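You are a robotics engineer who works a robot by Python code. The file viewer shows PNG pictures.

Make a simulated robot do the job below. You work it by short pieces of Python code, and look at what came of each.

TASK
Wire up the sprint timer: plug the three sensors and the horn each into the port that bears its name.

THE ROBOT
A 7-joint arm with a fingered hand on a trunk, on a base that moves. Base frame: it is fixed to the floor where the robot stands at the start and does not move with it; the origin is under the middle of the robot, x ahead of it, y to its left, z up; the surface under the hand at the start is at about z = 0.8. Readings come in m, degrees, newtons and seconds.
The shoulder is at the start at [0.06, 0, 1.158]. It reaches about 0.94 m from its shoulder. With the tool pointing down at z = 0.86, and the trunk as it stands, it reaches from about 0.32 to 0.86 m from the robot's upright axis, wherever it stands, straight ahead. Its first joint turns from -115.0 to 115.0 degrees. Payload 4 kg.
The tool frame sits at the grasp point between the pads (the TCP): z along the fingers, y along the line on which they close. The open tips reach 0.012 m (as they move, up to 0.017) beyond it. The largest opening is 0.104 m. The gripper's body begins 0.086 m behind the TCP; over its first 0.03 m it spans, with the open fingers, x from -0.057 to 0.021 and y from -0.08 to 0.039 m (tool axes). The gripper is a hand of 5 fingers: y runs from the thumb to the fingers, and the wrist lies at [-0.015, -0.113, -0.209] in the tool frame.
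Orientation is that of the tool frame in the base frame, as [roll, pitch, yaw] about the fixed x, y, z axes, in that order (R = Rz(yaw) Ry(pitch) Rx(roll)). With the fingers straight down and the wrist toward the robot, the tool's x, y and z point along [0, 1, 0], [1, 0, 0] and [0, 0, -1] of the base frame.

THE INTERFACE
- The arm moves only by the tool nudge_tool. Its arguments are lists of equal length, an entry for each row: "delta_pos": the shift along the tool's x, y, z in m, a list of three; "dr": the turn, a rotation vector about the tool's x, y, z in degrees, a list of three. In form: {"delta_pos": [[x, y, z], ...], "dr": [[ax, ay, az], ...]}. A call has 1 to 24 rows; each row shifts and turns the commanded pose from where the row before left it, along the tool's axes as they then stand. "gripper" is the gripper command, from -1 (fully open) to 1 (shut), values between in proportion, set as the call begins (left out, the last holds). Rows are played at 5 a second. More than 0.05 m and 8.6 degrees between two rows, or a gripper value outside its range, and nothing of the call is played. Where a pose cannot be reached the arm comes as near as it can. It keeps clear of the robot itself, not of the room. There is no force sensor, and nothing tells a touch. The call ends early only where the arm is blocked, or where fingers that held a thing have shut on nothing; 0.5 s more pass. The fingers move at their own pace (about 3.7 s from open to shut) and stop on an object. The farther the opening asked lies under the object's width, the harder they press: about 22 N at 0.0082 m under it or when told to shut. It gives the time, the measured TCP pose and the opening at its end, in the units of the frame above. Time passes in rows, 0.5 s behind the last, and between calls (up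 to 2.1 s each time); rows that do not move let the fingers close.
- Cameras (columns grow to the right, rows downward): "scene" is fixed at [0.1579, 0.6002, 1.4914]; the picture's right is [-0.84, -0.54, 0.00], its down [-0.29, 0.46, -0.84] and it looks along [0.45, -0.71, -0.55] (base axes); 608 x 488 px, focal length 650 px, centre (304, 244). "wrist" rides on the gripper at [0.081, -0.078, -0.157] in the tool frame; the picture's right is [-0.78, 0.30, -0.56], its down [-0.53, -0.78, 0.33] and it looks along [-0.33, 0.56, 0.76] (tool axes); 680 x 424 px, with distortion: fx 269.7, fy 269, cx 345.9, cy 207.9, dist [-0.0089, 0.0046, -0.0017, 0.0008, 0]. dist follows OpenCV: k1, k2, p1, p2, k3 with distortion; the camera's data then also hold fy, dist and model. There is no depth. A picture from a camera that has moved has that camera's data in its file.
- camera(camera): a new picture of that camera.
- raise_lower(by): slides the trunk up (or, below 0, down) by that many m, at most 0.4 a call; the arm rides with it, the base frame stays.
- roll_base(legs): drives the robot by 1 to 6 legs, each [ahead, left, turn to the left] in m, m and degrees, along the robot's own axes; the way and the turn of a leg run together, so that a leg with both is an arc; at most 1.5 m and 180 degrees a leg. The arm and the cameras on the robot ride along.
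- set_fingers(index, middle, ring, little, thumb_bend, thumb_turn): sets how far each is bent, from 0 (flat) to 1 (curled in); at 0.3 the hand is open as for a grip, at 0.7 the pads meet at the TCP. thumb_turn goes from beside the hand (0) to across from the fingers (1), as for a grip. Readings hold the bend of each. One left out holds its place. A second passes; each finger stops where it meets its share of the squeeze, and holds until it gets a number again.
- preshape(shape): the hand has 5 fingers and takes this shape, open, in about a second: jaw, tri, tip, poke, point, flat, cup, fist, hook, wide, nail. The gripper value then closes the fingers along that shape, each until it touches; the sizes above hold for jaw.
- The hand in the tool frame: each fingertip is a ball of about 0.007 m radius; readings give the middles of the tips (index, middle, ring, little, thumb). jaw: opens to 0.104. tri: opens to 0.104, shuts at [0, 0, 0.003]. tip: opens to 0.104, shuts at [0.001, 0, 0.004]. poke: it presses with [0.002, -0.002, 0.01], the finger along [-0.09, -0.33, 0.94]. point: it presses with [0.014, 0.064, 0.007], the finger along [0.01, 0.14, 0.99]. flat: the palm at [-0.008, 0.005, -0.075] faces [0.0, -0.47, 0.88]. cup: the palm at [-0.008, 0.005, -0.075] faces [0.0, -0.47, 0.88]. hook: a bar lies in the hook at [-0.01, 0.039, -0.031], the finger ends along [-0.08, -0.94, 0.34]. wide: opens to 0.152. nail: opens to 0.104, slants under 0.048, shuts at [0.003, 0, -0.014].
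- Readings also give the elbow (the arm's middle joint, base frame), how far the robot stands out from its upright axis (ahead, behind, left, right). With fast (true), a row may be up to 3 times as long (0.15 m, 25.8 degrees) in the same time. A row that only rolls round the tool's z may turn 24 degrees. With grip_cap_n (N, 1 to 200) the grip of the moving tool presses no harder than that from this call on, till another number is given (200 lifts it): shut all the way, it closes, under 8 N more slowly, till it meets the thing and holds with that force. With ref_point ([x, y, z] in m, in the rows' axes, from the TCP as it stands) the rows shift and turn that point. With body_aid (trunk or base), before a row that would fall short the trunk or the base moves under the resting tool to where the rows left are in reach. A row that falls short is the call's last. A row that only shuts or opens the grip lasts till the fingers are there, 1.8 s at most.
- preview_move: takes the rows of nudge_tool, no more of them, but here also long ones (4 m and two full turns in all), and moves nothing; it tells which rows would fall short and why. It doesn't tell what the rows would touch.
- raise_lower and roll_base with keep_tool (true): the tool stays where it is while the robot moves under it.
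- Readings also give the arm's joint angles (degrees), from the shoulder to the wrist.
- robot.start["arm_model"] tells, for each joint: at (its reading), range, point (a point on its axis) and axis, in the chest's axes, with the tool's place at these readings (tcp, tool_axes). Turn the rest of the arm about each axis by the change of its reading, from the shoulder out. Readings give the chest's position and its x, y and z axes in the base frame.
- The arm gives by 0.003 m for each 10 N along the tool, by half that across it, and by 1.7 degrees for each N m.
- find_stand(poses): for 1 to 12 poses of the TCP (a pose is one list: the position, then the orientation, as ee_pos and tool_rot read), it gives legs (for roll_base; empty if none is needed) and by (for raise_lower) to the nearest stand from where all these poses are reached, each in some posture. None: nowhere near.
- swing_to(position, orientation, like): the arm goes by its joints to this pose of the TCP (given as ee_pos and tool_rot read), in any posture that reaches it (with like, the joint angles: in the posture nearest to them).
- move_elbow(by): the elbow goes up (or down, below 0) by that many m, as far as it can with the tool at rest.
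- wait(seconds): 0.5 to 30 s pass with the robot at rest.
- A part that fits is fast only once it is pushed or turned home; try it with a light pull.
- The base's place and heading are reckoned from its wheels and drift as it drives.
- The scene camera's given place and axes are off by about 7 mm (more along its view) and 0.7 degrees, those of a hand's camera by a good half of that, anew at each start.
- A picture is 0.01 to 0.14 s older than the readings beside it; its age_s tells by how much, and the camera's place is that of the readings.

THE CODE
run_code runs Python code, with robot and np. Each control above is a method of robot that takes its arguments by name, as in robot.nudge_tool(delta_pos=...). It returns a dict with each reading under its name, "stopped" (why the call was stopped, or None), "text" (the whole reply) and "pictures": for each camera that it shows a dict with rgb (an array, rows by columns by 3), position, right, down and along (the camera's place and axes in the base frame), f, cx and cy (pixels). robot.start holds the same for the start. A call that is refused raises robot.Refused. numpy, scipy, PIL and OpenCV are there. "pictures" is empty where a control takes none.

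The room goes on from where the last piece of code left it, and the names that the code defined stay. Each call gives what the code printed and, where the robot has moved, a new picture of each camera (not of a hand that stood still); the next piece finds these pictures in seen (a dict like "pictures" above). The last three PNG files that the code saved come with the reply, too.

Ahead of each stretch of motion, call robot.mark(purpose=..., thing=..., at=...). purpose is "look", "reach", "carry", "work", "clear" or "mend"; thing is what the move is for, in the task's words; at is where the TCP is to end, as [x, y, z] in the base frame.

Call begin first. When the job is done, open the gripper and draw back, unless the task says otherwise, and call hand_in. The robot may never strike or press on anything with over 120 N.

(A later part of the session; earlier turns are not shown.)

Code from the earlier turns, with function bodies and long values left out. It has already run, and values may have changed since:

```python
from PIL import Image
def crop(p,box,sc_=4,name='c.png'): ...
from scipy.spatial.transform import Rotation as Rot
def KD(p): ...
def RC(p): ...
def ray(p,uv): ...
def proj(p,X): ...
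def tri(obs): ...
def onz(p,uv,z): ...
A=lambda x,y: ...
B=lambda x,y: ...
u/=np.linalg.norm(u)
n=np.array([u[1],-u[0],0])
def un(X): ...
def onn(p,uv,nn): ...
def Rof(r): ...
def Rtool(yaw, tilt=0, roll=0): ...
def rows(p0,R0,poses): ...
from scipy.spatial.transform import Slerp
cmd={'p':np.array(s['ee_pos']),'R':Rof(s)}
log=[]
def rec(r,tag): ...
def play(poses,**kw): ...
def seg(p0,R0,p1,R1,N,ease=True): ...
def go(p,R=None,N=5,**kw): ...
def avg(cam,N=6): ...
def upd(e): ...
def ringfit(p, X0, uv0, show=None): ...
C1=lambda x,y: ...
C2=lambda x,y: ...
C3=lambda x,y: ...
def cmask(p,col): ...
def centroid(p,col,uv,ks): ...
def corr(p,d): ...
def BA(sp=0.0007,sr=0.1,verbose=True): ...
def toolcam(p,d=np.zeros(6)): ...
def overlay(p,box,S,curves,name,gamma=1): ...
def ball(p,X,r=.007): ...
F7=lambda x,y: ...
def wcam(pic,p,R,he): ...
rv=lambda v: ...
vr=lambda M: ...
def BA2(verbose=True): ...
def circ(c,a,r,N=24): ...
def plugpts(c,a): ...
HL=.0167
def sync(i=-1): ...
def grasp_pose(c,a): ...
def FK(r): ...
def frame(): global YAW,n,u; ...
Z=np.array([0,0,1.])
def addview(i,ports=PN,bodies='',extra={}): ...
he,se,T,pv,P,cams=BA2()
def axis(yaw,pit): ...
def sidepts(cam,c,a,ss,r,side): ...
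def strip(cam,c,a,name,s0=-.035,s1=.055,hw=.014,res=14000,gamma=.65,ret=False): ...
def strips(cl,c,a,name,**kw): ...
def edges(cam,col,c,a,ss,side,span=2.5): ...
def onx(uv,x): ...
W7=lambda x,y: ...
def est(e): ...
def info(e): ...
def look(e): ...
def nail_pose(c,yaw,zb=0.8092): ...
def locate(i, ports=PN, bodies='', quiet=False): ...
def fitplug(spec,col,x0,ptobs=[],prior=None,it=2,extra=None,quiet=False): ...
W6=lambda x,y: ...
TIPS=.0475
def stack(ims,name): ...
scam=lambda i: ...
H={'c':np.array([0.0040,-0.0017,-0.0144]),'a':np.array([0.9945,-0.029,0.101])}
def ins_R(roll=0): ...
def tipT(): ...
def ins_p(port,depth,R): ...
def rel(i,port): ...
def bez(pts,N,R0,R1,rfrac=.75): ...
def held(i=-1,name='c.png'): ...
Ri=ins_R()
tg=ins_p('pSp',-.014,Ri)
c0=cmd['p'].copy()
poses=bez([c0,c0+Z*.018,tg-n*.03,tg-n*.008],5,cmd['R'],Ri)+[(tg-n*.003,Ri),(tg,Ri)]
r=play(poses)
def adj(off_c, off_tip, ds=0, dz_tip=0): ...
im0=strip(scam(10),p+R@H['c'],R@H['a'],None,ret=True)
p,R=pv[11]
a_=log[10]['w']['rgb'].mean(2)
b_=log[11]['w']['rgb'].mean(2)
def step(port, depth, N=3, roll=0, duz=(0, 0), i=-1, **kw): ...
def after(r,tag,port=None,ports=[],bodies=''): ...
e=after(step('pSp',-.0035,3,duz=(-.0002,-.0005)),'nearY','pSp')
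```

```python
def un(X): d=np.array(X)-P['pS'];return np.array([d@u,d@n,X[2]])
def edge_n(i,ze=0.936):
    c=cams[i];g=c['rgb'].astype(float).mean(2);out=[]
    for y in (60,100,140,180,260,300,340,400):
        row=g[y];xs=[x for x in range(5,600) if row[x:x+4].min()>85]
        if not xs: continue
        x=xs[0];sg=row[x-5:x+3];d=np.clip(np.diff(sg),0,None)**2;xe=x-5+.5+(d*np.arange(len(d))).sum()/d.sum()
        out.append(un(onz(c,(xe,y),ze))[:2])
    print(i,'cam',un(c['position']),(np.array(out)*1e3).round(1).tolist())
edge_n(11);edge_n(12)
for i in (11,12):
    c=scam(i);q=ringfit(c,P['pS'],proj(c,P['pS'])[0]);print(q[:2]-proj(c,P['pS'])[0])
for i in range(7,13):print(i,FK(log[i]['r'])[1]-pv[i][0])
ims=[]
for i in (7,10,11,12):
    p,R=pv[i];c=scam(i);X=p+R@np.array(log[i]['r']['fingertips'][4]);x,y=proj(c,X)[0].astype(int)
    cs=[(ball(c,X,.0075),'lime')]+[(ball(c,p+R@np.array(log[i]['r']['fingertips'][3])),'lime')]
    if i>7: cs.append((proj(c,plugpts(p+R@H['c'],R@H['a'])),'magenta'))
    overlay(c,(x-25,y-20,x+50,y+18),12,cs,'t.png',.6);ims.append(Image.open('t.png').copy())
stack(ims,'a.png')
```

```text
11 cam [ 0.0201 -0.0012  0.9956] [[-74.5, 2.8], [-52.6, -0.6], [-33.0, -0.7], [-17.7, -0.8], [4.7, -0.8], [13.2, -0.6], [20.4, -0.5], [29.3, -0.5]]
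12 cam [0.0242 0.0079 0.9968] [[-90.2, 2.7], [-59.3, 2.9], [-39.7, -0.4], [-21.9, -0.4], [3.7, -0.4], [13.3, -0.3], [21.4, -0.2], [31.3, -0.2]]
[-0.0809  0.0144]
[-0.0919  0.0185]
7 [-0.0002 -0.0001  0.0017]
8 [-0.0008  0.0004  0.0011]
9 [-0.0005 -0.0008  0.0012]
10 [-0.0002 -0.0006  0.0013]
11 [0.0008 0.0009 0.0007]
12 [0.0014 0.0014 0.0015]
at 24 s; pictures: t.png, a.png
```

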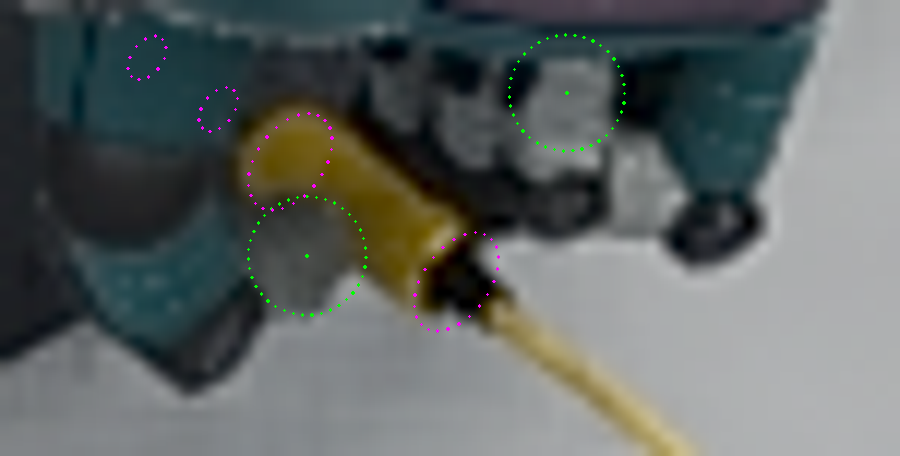

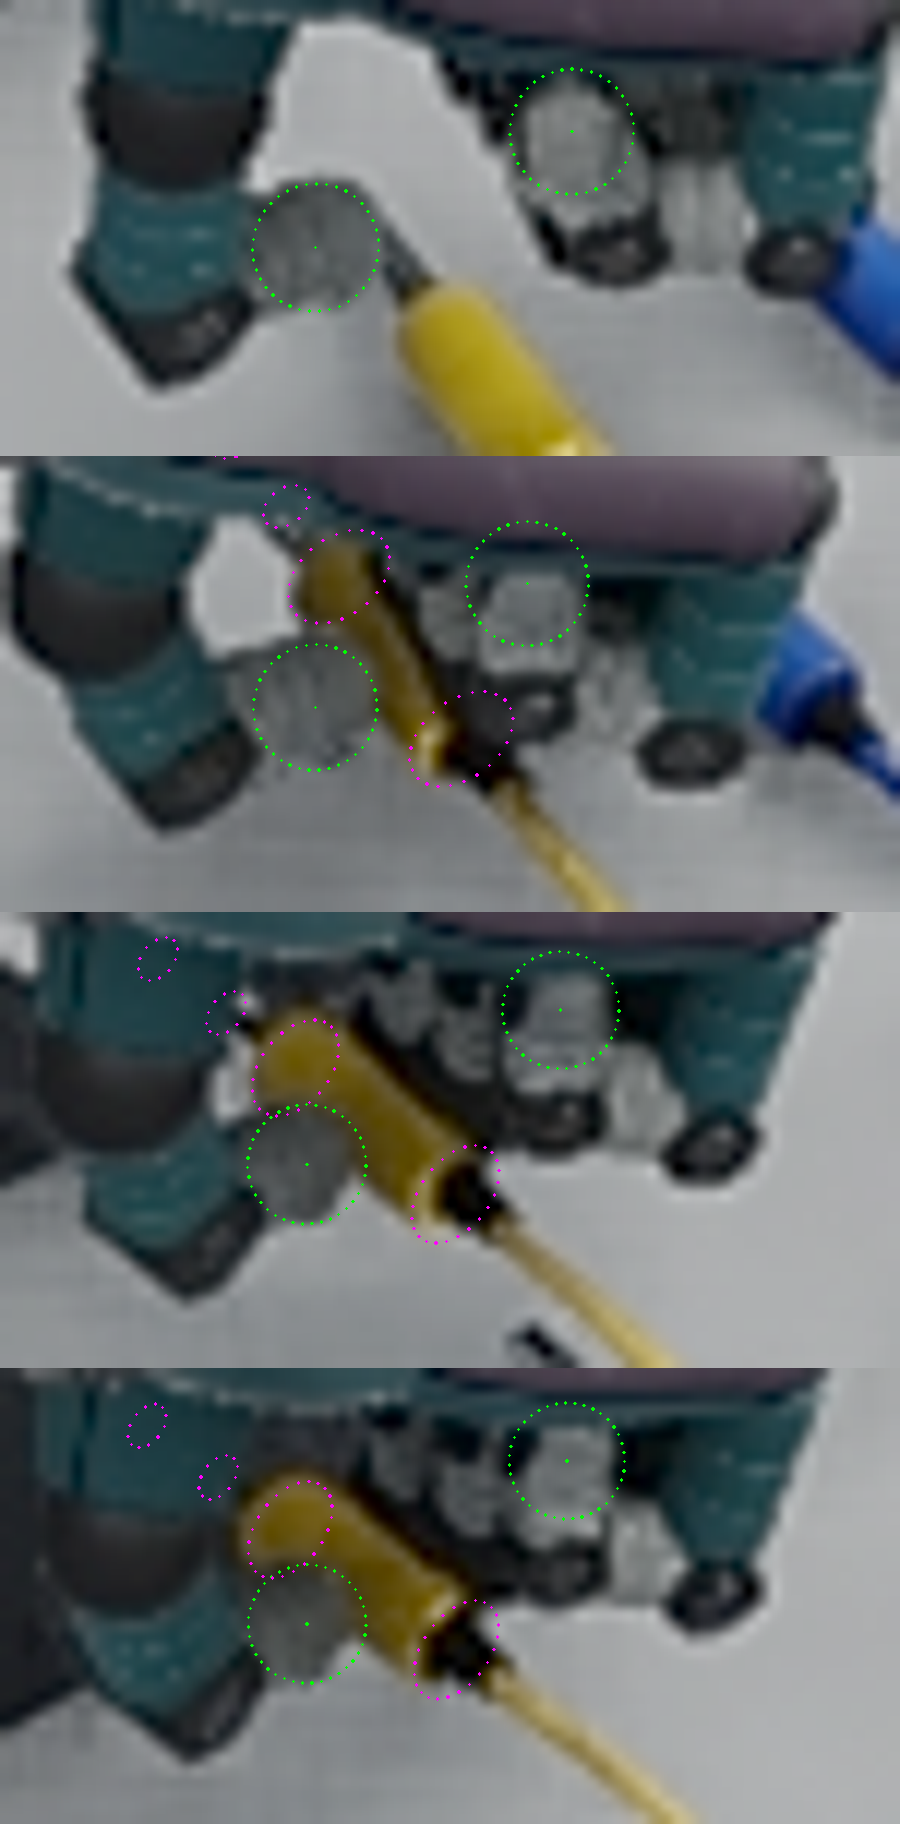

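```python
robot.mark(purpose='work',thing='plug of the SPLIT sensor into the SPLIT port',at=ins_p('pSp',.031,ins_R()).tolist())
e=after(step('pSp',.005,4,duz=(-.0005,-.0009)),'inY1','pSp')
```

```text
13 inY1 stopped None pos [0.6467, -0.02, 0.8319] cmd [ 0.649  -0.0183  0.8314] rot [-179.9, -5.7, -13.2] cmdrot [-179.96   -5.41  -13.27] gap 0.0093 t 25.2
 tips [0.0037, 0.0109, -0.014] [0.0032, -0.0131, -0.0161] est [ 0.6469 -0.0201  0.831 ] est-cmd [-0.0021 -0.0017 -0.0004] chest [0.003, 0.002, 1.1585] [0.0022, 0.001, 1.0] [0.74, 1.0, 1.0, 1.0, 0.5, 1.0]
 located [ 0.6469 -0.0201  0.831 ] [] chi2 0.0 true-cmd [-0.0021 -0.0017 -0.0004]
 tip rel port mm u,n,z [-0.46  4.62 -0.27] axis deg [ 0.42 -0.09]
at 25 s; pictures: scene, wrist, a.png, b.png, c.png
```

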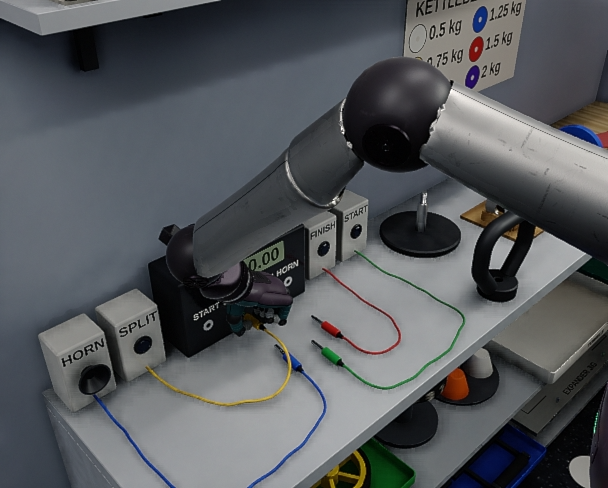

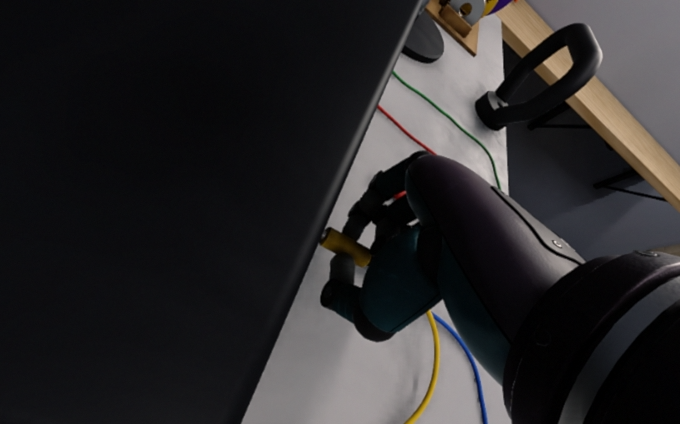

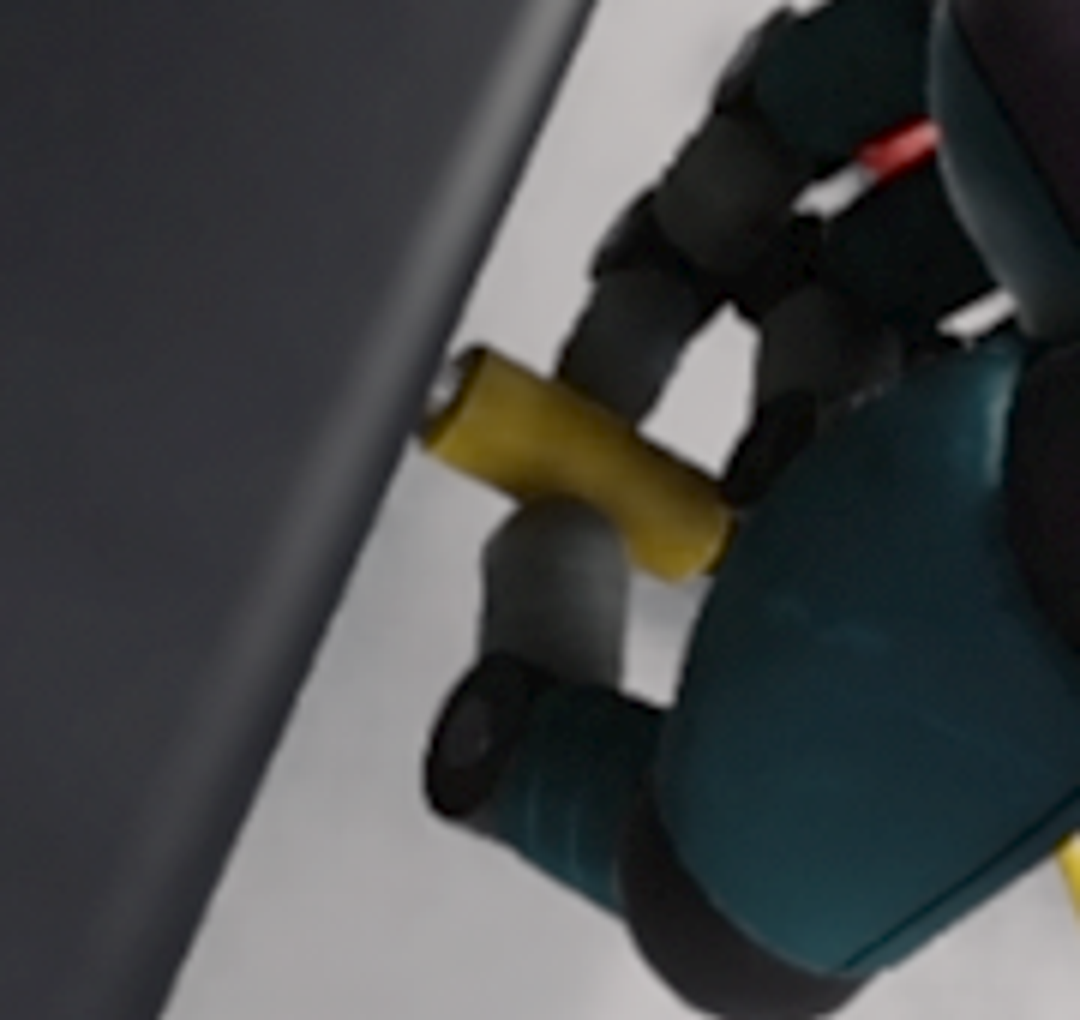

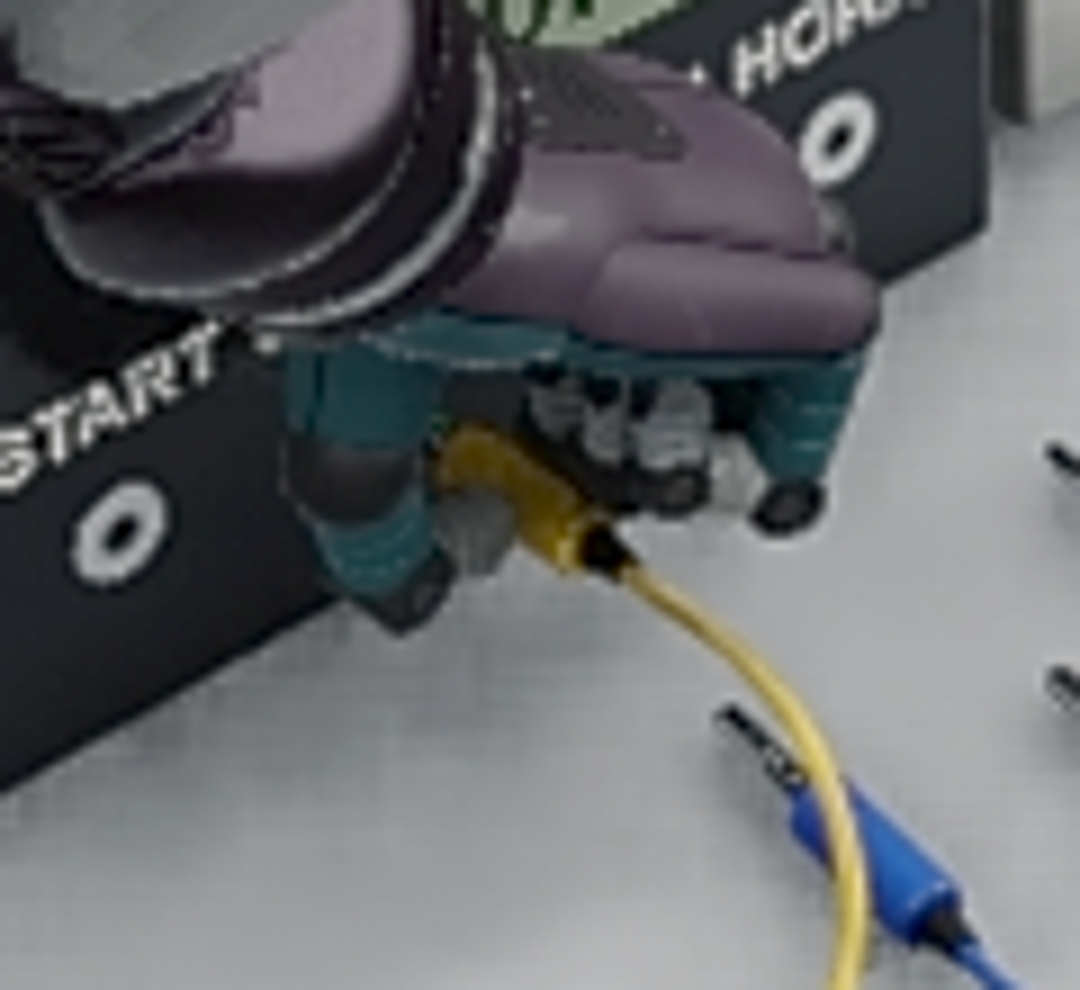

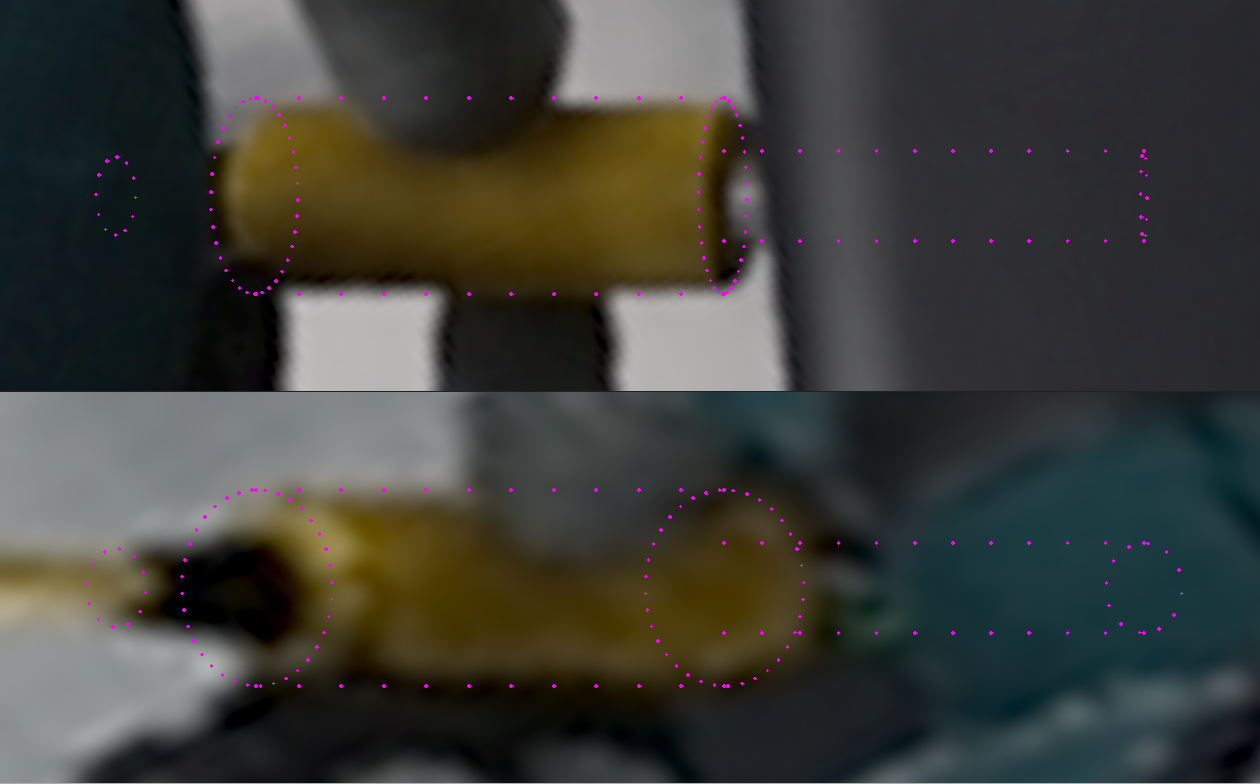

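```python
PINCH=np.array([0.0033,-0.0014,-0.0147])
def along(ds,tilts=None,**kw):
    p0=cmd['p'].copy();R0=cmd['R'].copy();c=p0+R0@PINCH;poses=[]
    for d,t in zip(ds,tilts or [0]*len(ds)):
        R=rv(-u*np.radians(t))@R0;poses.append((c+n*d-R@PINCH,R))
    return play(poses,**kw)
def inport(port,depth,i=-1,name='c.png'):
    i%=len(log);c=P[port]+n*(depth-TIPS)
    stack([strip(cam,c,n,None,ret=True) for cam in (cams[i],scam(i))],name)
def pinch(port,i=-1):
    p,R=pv[i%len(log)];d=p+R@PINCH-P[port];print(' pinch rel port',(np.array([d@u,d@n,d[2]])*1e3).round(1));return d@n
e=after(along([.004,.008,.012,.015,.018],[0,0,2,4,6]),'inY2');dn=pinch('pSp');inport('pSp',dn+.0007+TIPS)
```

```text
14 inY2 stopped None pos [0.6643, -0.024, 0.8302] cmd [ 0.668  -0.0231  0.8313] rot [-179.7, -11.5, -13.5] cmdrot [179.95 -11.41 -13.25] gap 0.0085 t 26.5
 tips [0.0042, 0.0099, -0.0137] [0.0024, -0.0132, -0.0148] est [ 0.6647 -0.0244  0.8302] est-cmd [-0.0033 -0.0013 -0.0011] chest [0.0013, 0.002, 1.1588] [0.0017, 0.0012, 1.0] [0.74, 1.0, 1.0, 1.0, 0.5, 1.0]
 located [ 0.6647 -0.0244  0.8302] [] chi2 0.0 true-cmd [-0.0033 -0.0013 -0.0011]
 pinch rel port [ -0.8 -26.8  -0.7]
at 27 s; pictures: scene, wrist, a.png, b.png, c.png
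```

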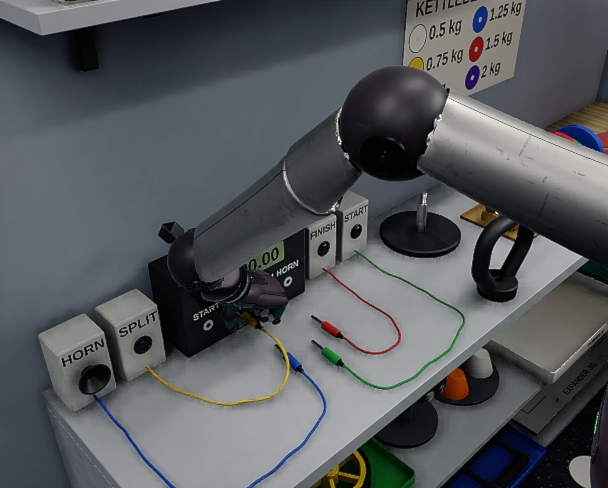

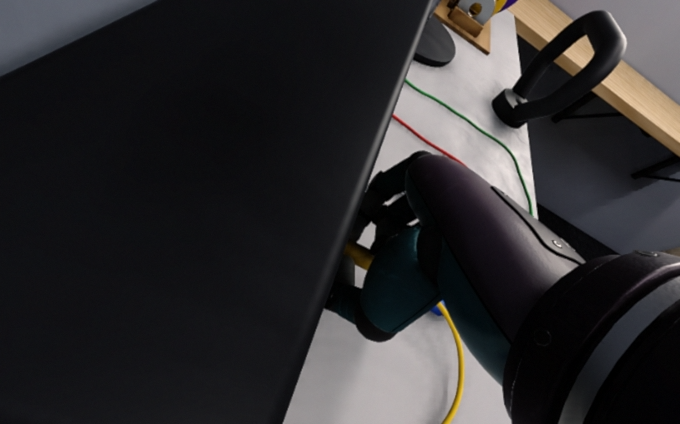

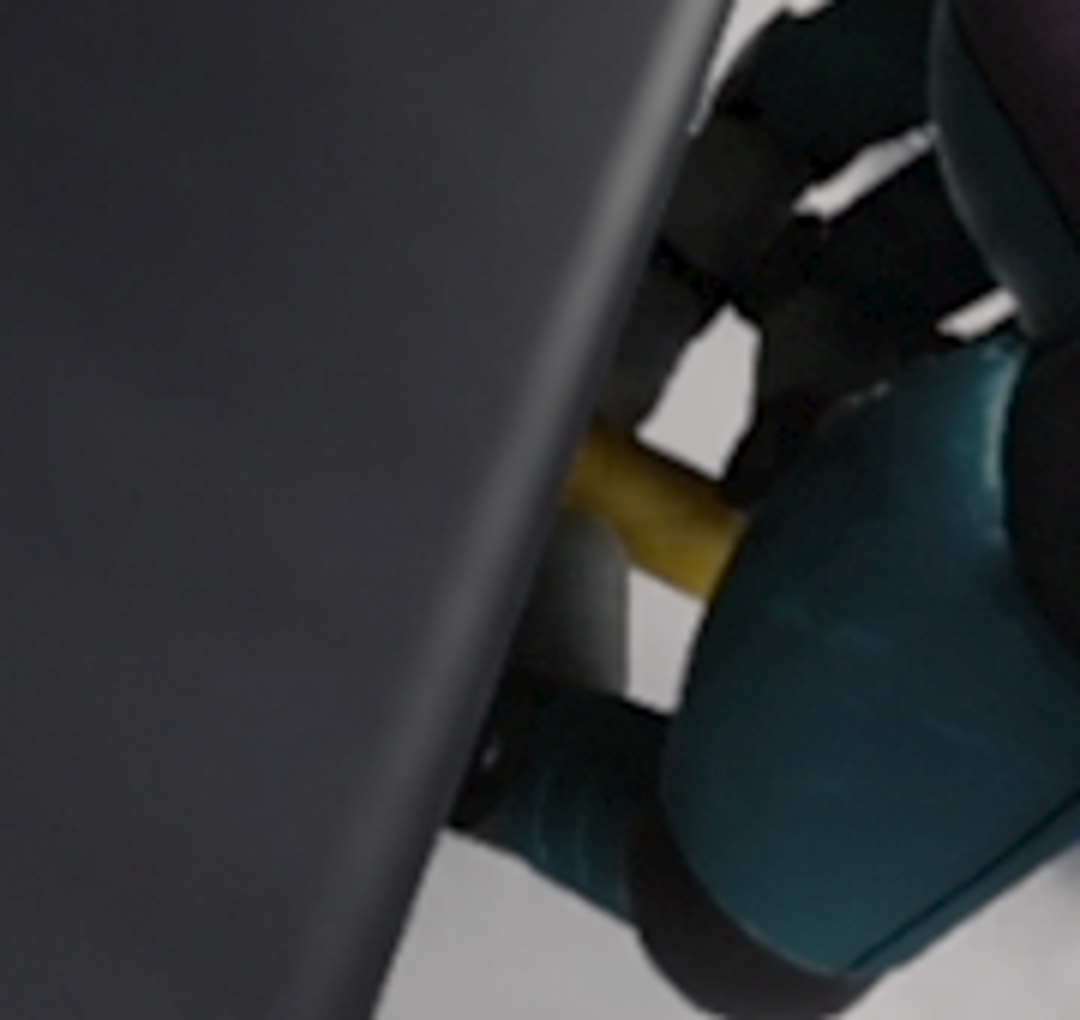

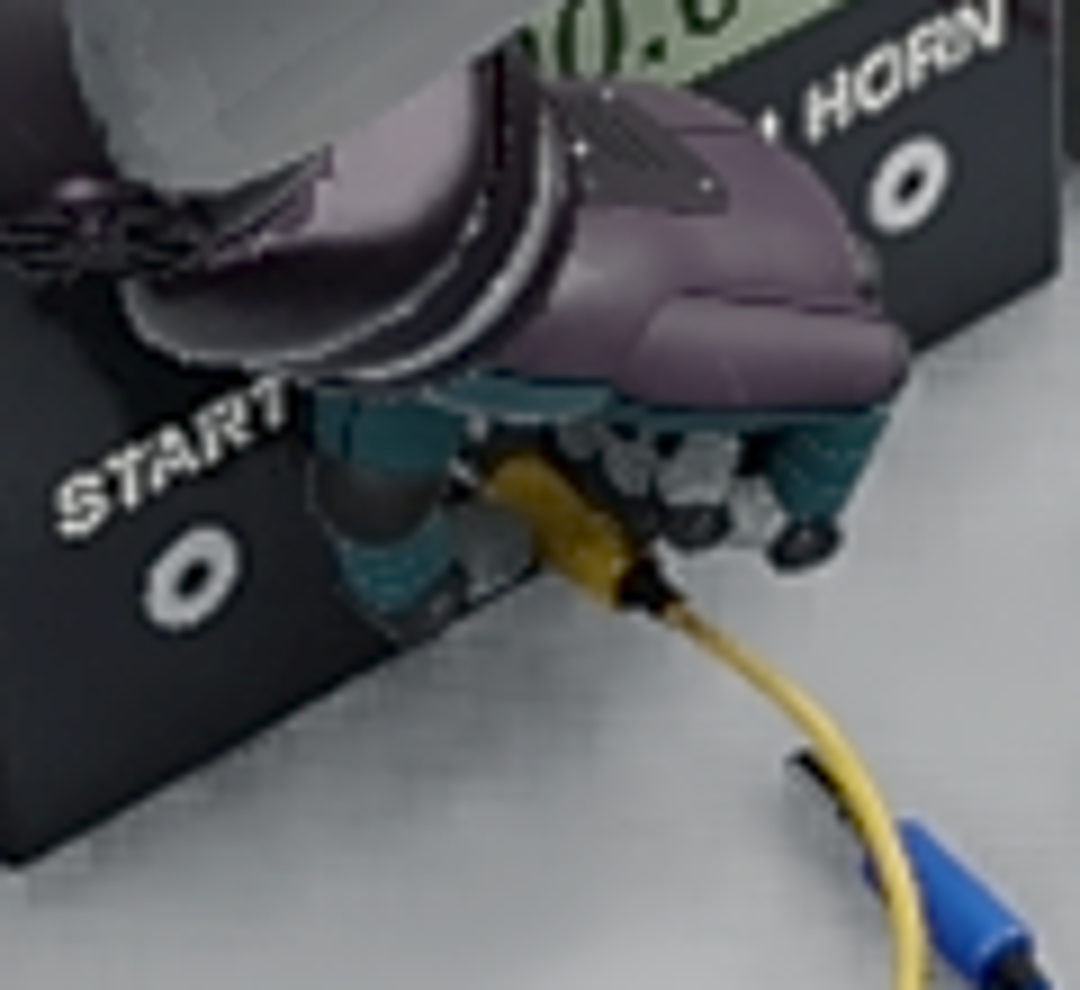

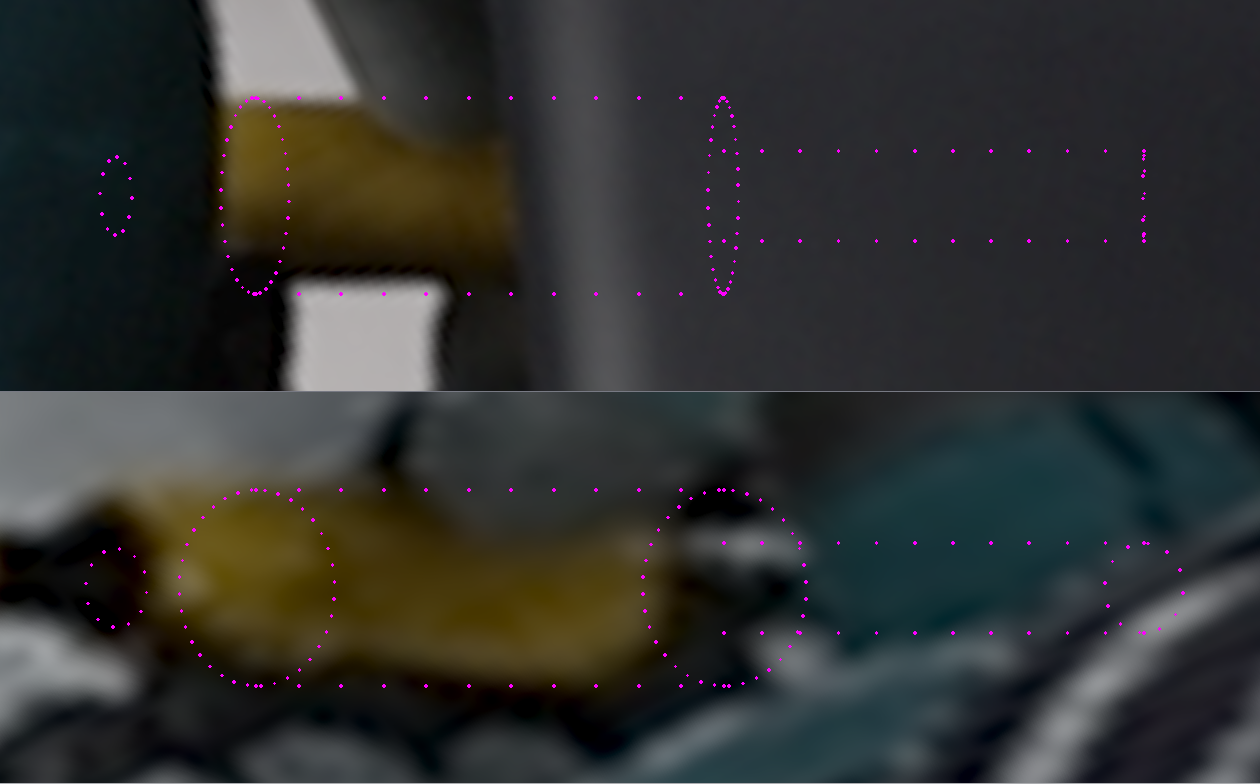

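```python
e=after(along([0,0,.002,.004,.006,.008],gripper=1,grip_cap_n=18),'inY3');dn=pinch('pSp');inport('pSp',dn-.0095+TIPS)
```

```text
15 inY3 stopped None pos [0.6706, -0.0249, 0.8306] cmd [ 0.6758 -0.025   0.8313] rot [-179.7, -11.5, -13.5] cmdrot [179.95 -11.41 -13.25] gap 0.0077 t 28.0
 tips [0.0042, 0.0099, -0.0137] [0.0016, -0.0131, -0.0147] est [ 0.6717 -0.0254  0.8304] est-cmd [-0.004  -0.0003 -0.0009] chest [0.0011, 0.0019, 1.1588] [0.0015, 0.0012, 1.0] [0.75, 1.0, 1.0, 1.0, 0.5, 1.0]
 located [ 0.6717 -0.0254  0.8304] [] chi2 0.0 true-cmd [-0.004  -0.0003 -0.0009]
 pinch rel port [ -0.  -19.7  -0.4]
at 28 s; pictures: scene, wrist, a.png, b.png, c.png
```

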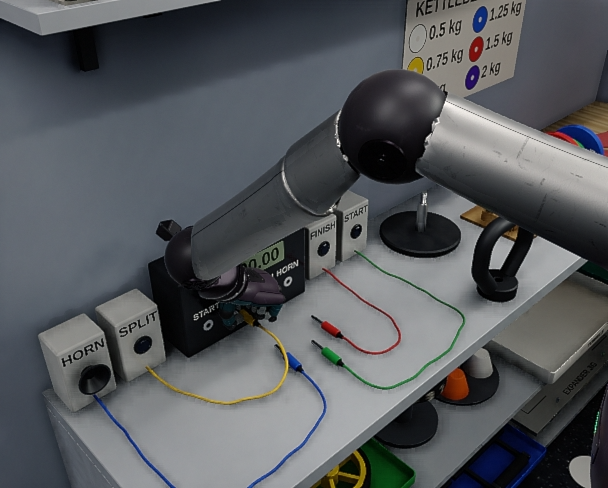

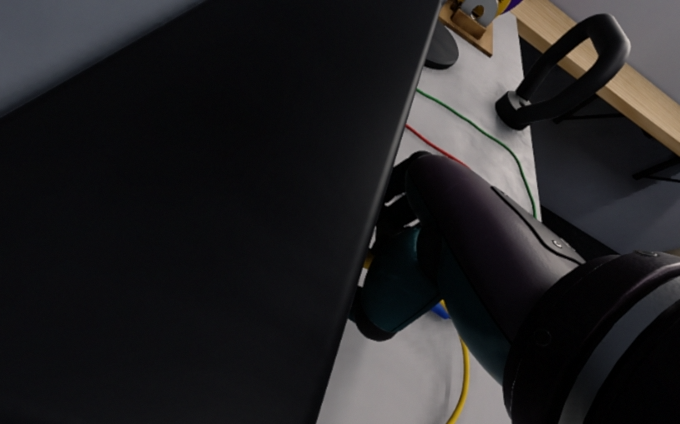

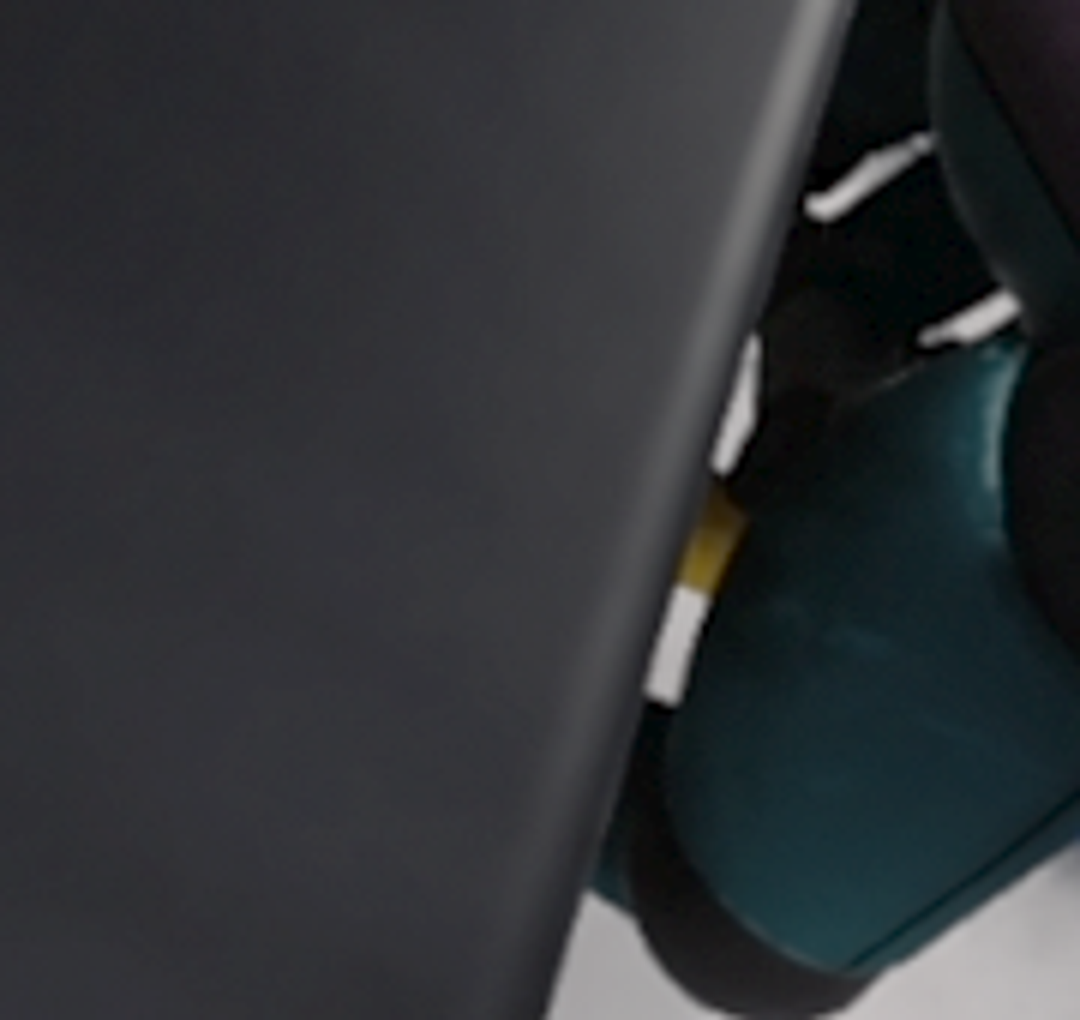

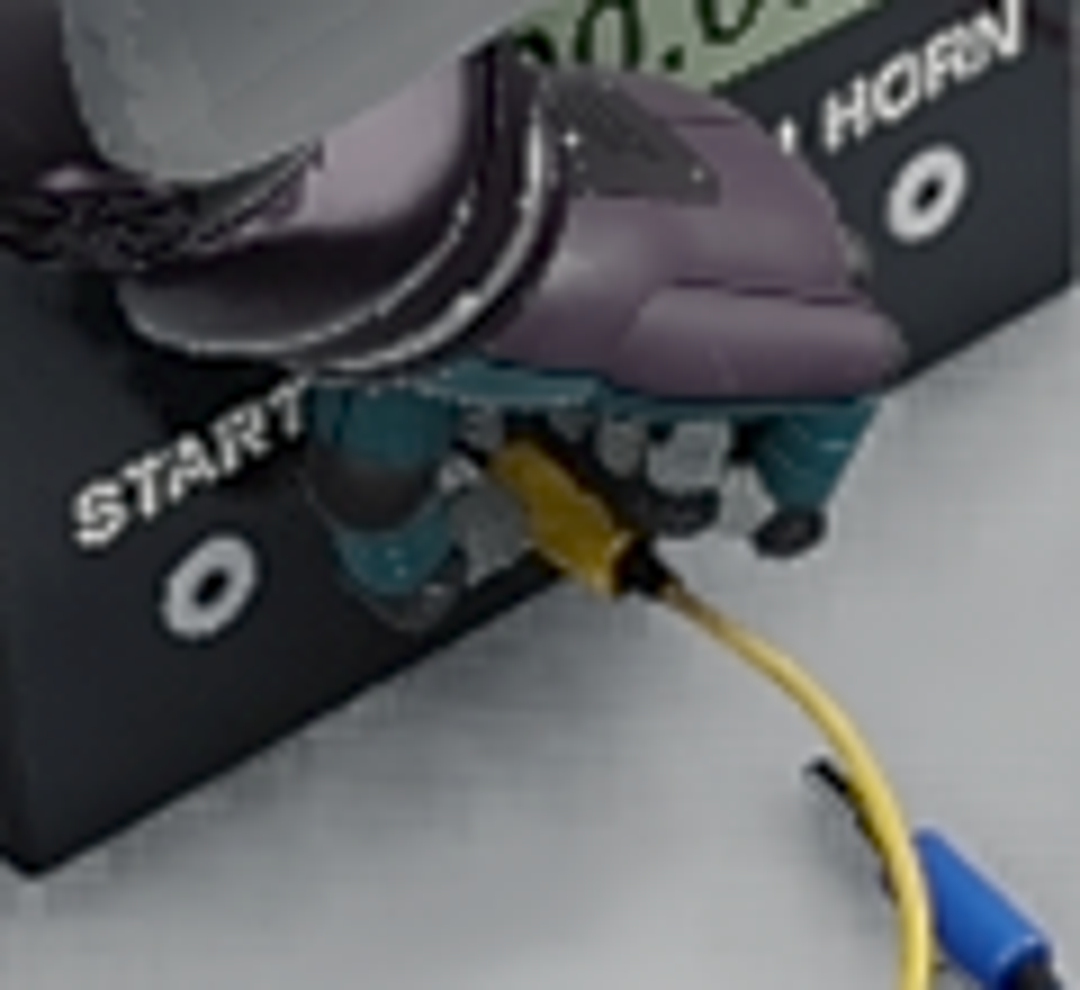

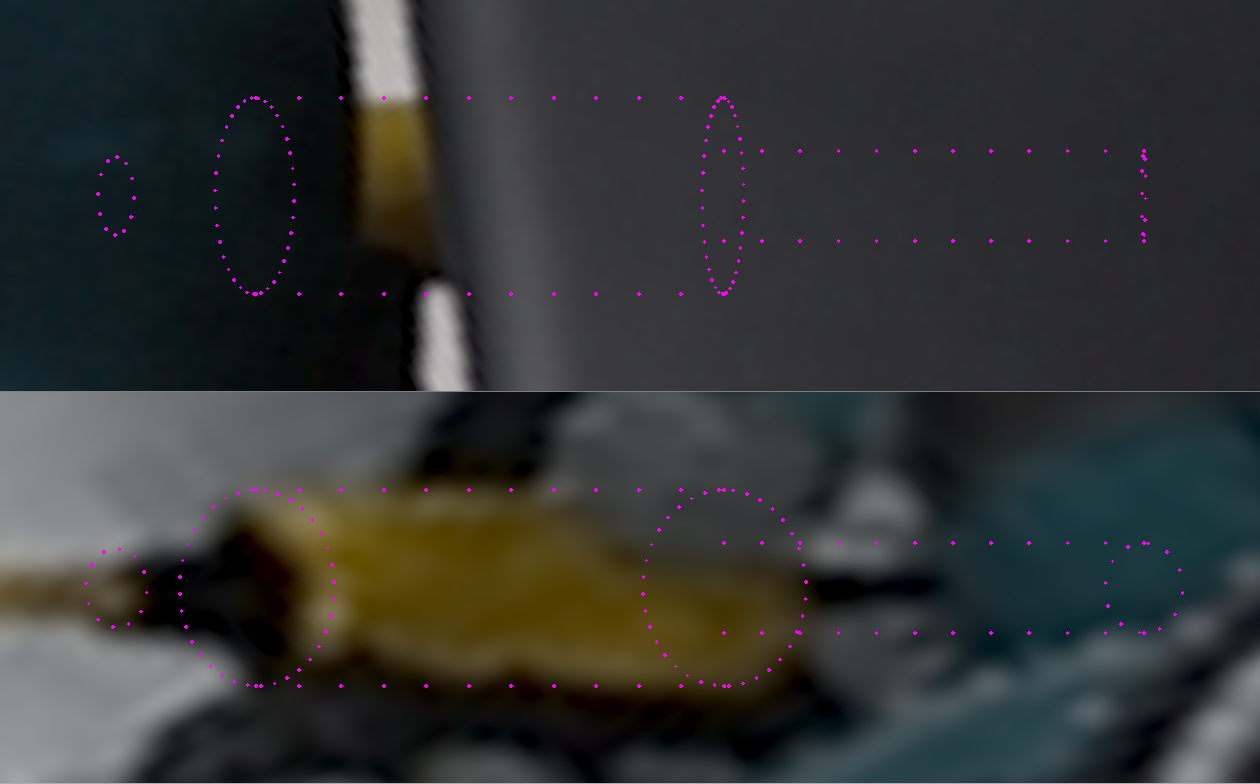

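```python
robot.mark(purpose='mend',thing='plug of the SPLIT sensor',at=(cmd['p']-n*.016).tolist())
e=after(along([0,-.0015,-.003,-.010,-.016],gripper=0.6),'regripY');dn=pinch('pSp');inport('pSp',.0183)
```

```text
16 regripY stopped None pos [0.6601, -0.0216, 0.8327] cmd [ 0.6603 -0.0212  0.8313] rot [-179.8, -11.6, -13.3] cmdrot [179.95 -11.41 -13.25] gap 0.0214 t 30.1
 tips [0.0019, 0.0177, -0.0145] [0.0025, -0.0193, -0.0151] est [ 0.6604 -0.0218  0.8329] est-cmd [ 0.0002 -0.0006  0.0015] chest [0.0018, 0.0018, 1.1591] [0.0021, 0.001, 1.0] [0.72, 0.93, 0.95, 0.96, 0.5, 1.0]
 located [ 0.6604 -0.0218  0.8329] [] chi2 0.0 true-cmd [ 0.0002 -0.0006  0.0015]
 pinch rel port [  0.7 -31.6   2. ]
at 30 s; pictures: scene, wrist, a.png, b.png, c.png
```

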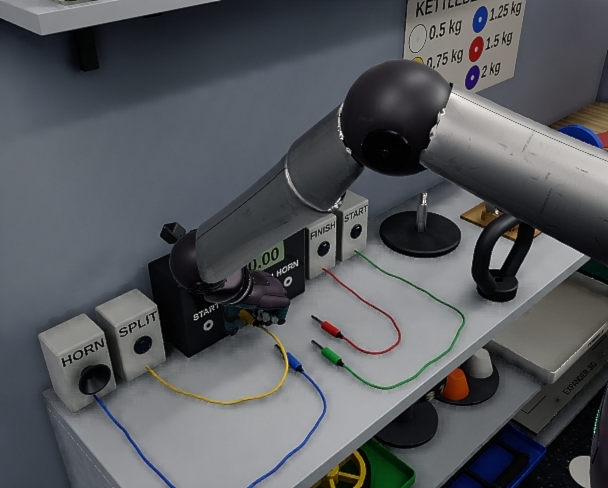

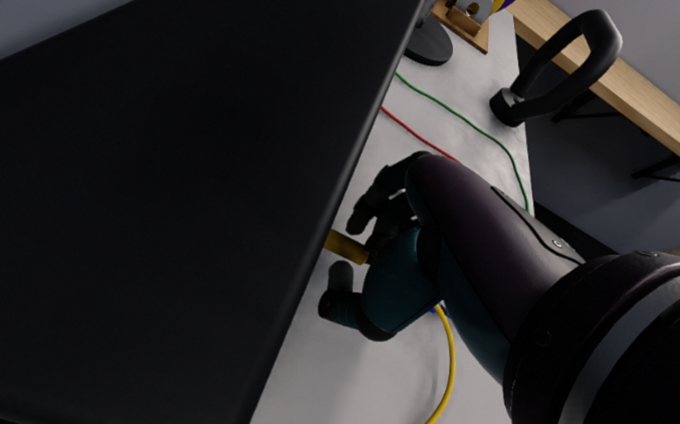

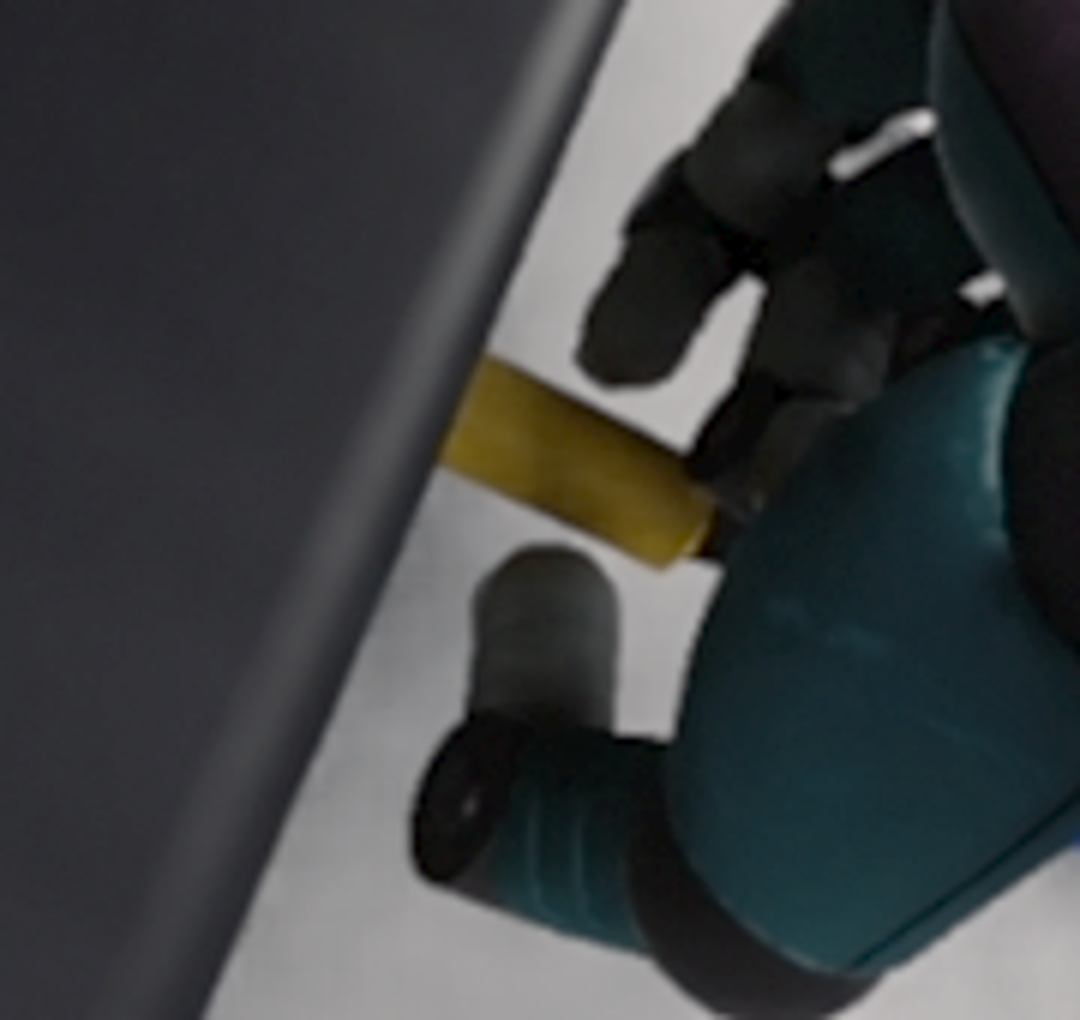

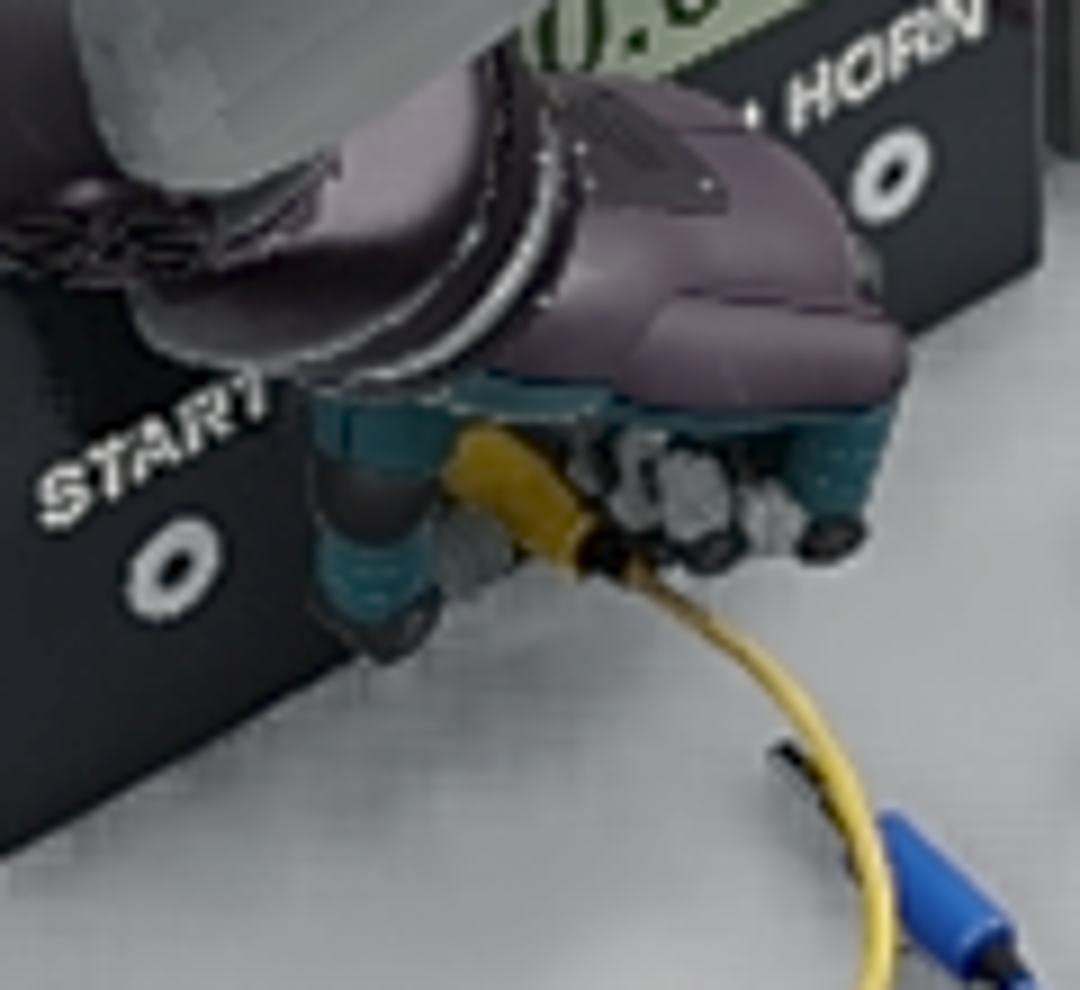

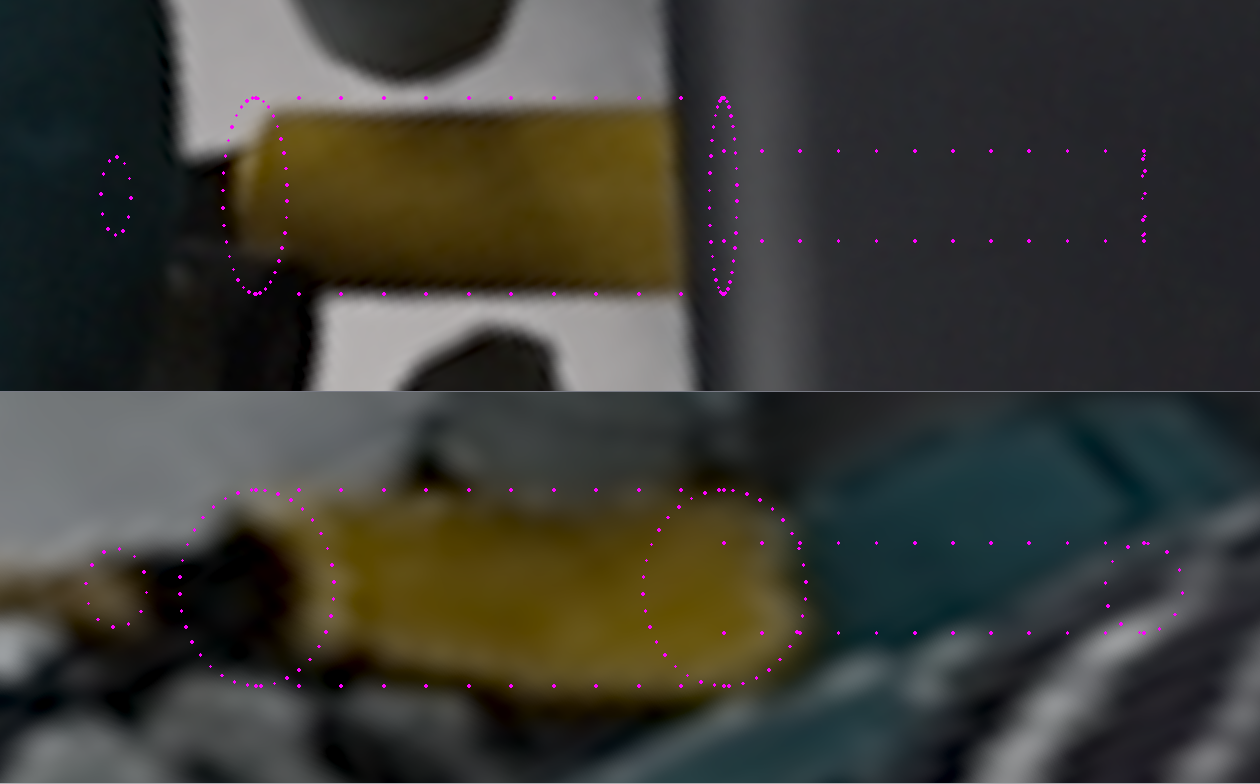

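```python
def along(ds,tilts=None,dz=None,**kw):
    p0=cmd['p'].copy();R0=cmd['R'].copy();c=p0+R0@PINCH;poses=[]
    for d,t,z in zip(ds,tilts or [0]*len(ds),dz or [0]*len(ds)):
        R=rv(-u*np.radians(t))@R0;poses.append((c+n*d+Z*z-R@PINCH,R))
    return play(poses,**kw)
robot.mark(purpose='work',thing='plug of the SPLIT sensor into the SPLIT port',at=(cmd['p']+n*.013).tolist())
r=along([0,0,0,0,0,.003,.006,.009,.012,.015,.017,.019],dz=[-.001]*5+[-.0005]+[0]*6,gripper=1,grip_cap_n=20)
e=after(r,'homeY');dn=pinch('pSp');inport('pSp',TIPS-HL)
```

```text
17 homeY stopped None pos [0.6724, -0.0255, 0.8303] cmd [ 0.6787 -0.0258  0.8313] rot [-179.9, -11.5, -13.5] cmdrot [179.95 -11.41 -13.25] gap 0.0086 t 32.7
 tips [0.0042, 0.0092, -0.0146] [0.0029, -0.0113, -0.0165] est [ 0.6723 -0.0254  0.8304] est-cmd [-0.0064  0.0004 -0.0009] chest [0.0015, 0.0019, 1.1592] [0.0008, 0.0014, 1.0] [0.75, 1.0, 1.0, 1.0, 0.5, 1.0]
 located [ 0.6723 -0.0254  0.8304] [] chi2 0.0 true-cmd [-0.0064  0.0004 -0.0009]
 pinch rel port [  0.1 -19.2  -0.5]
at 33 s; pictures: scene, wrist, a.png, b.png, c.png
```

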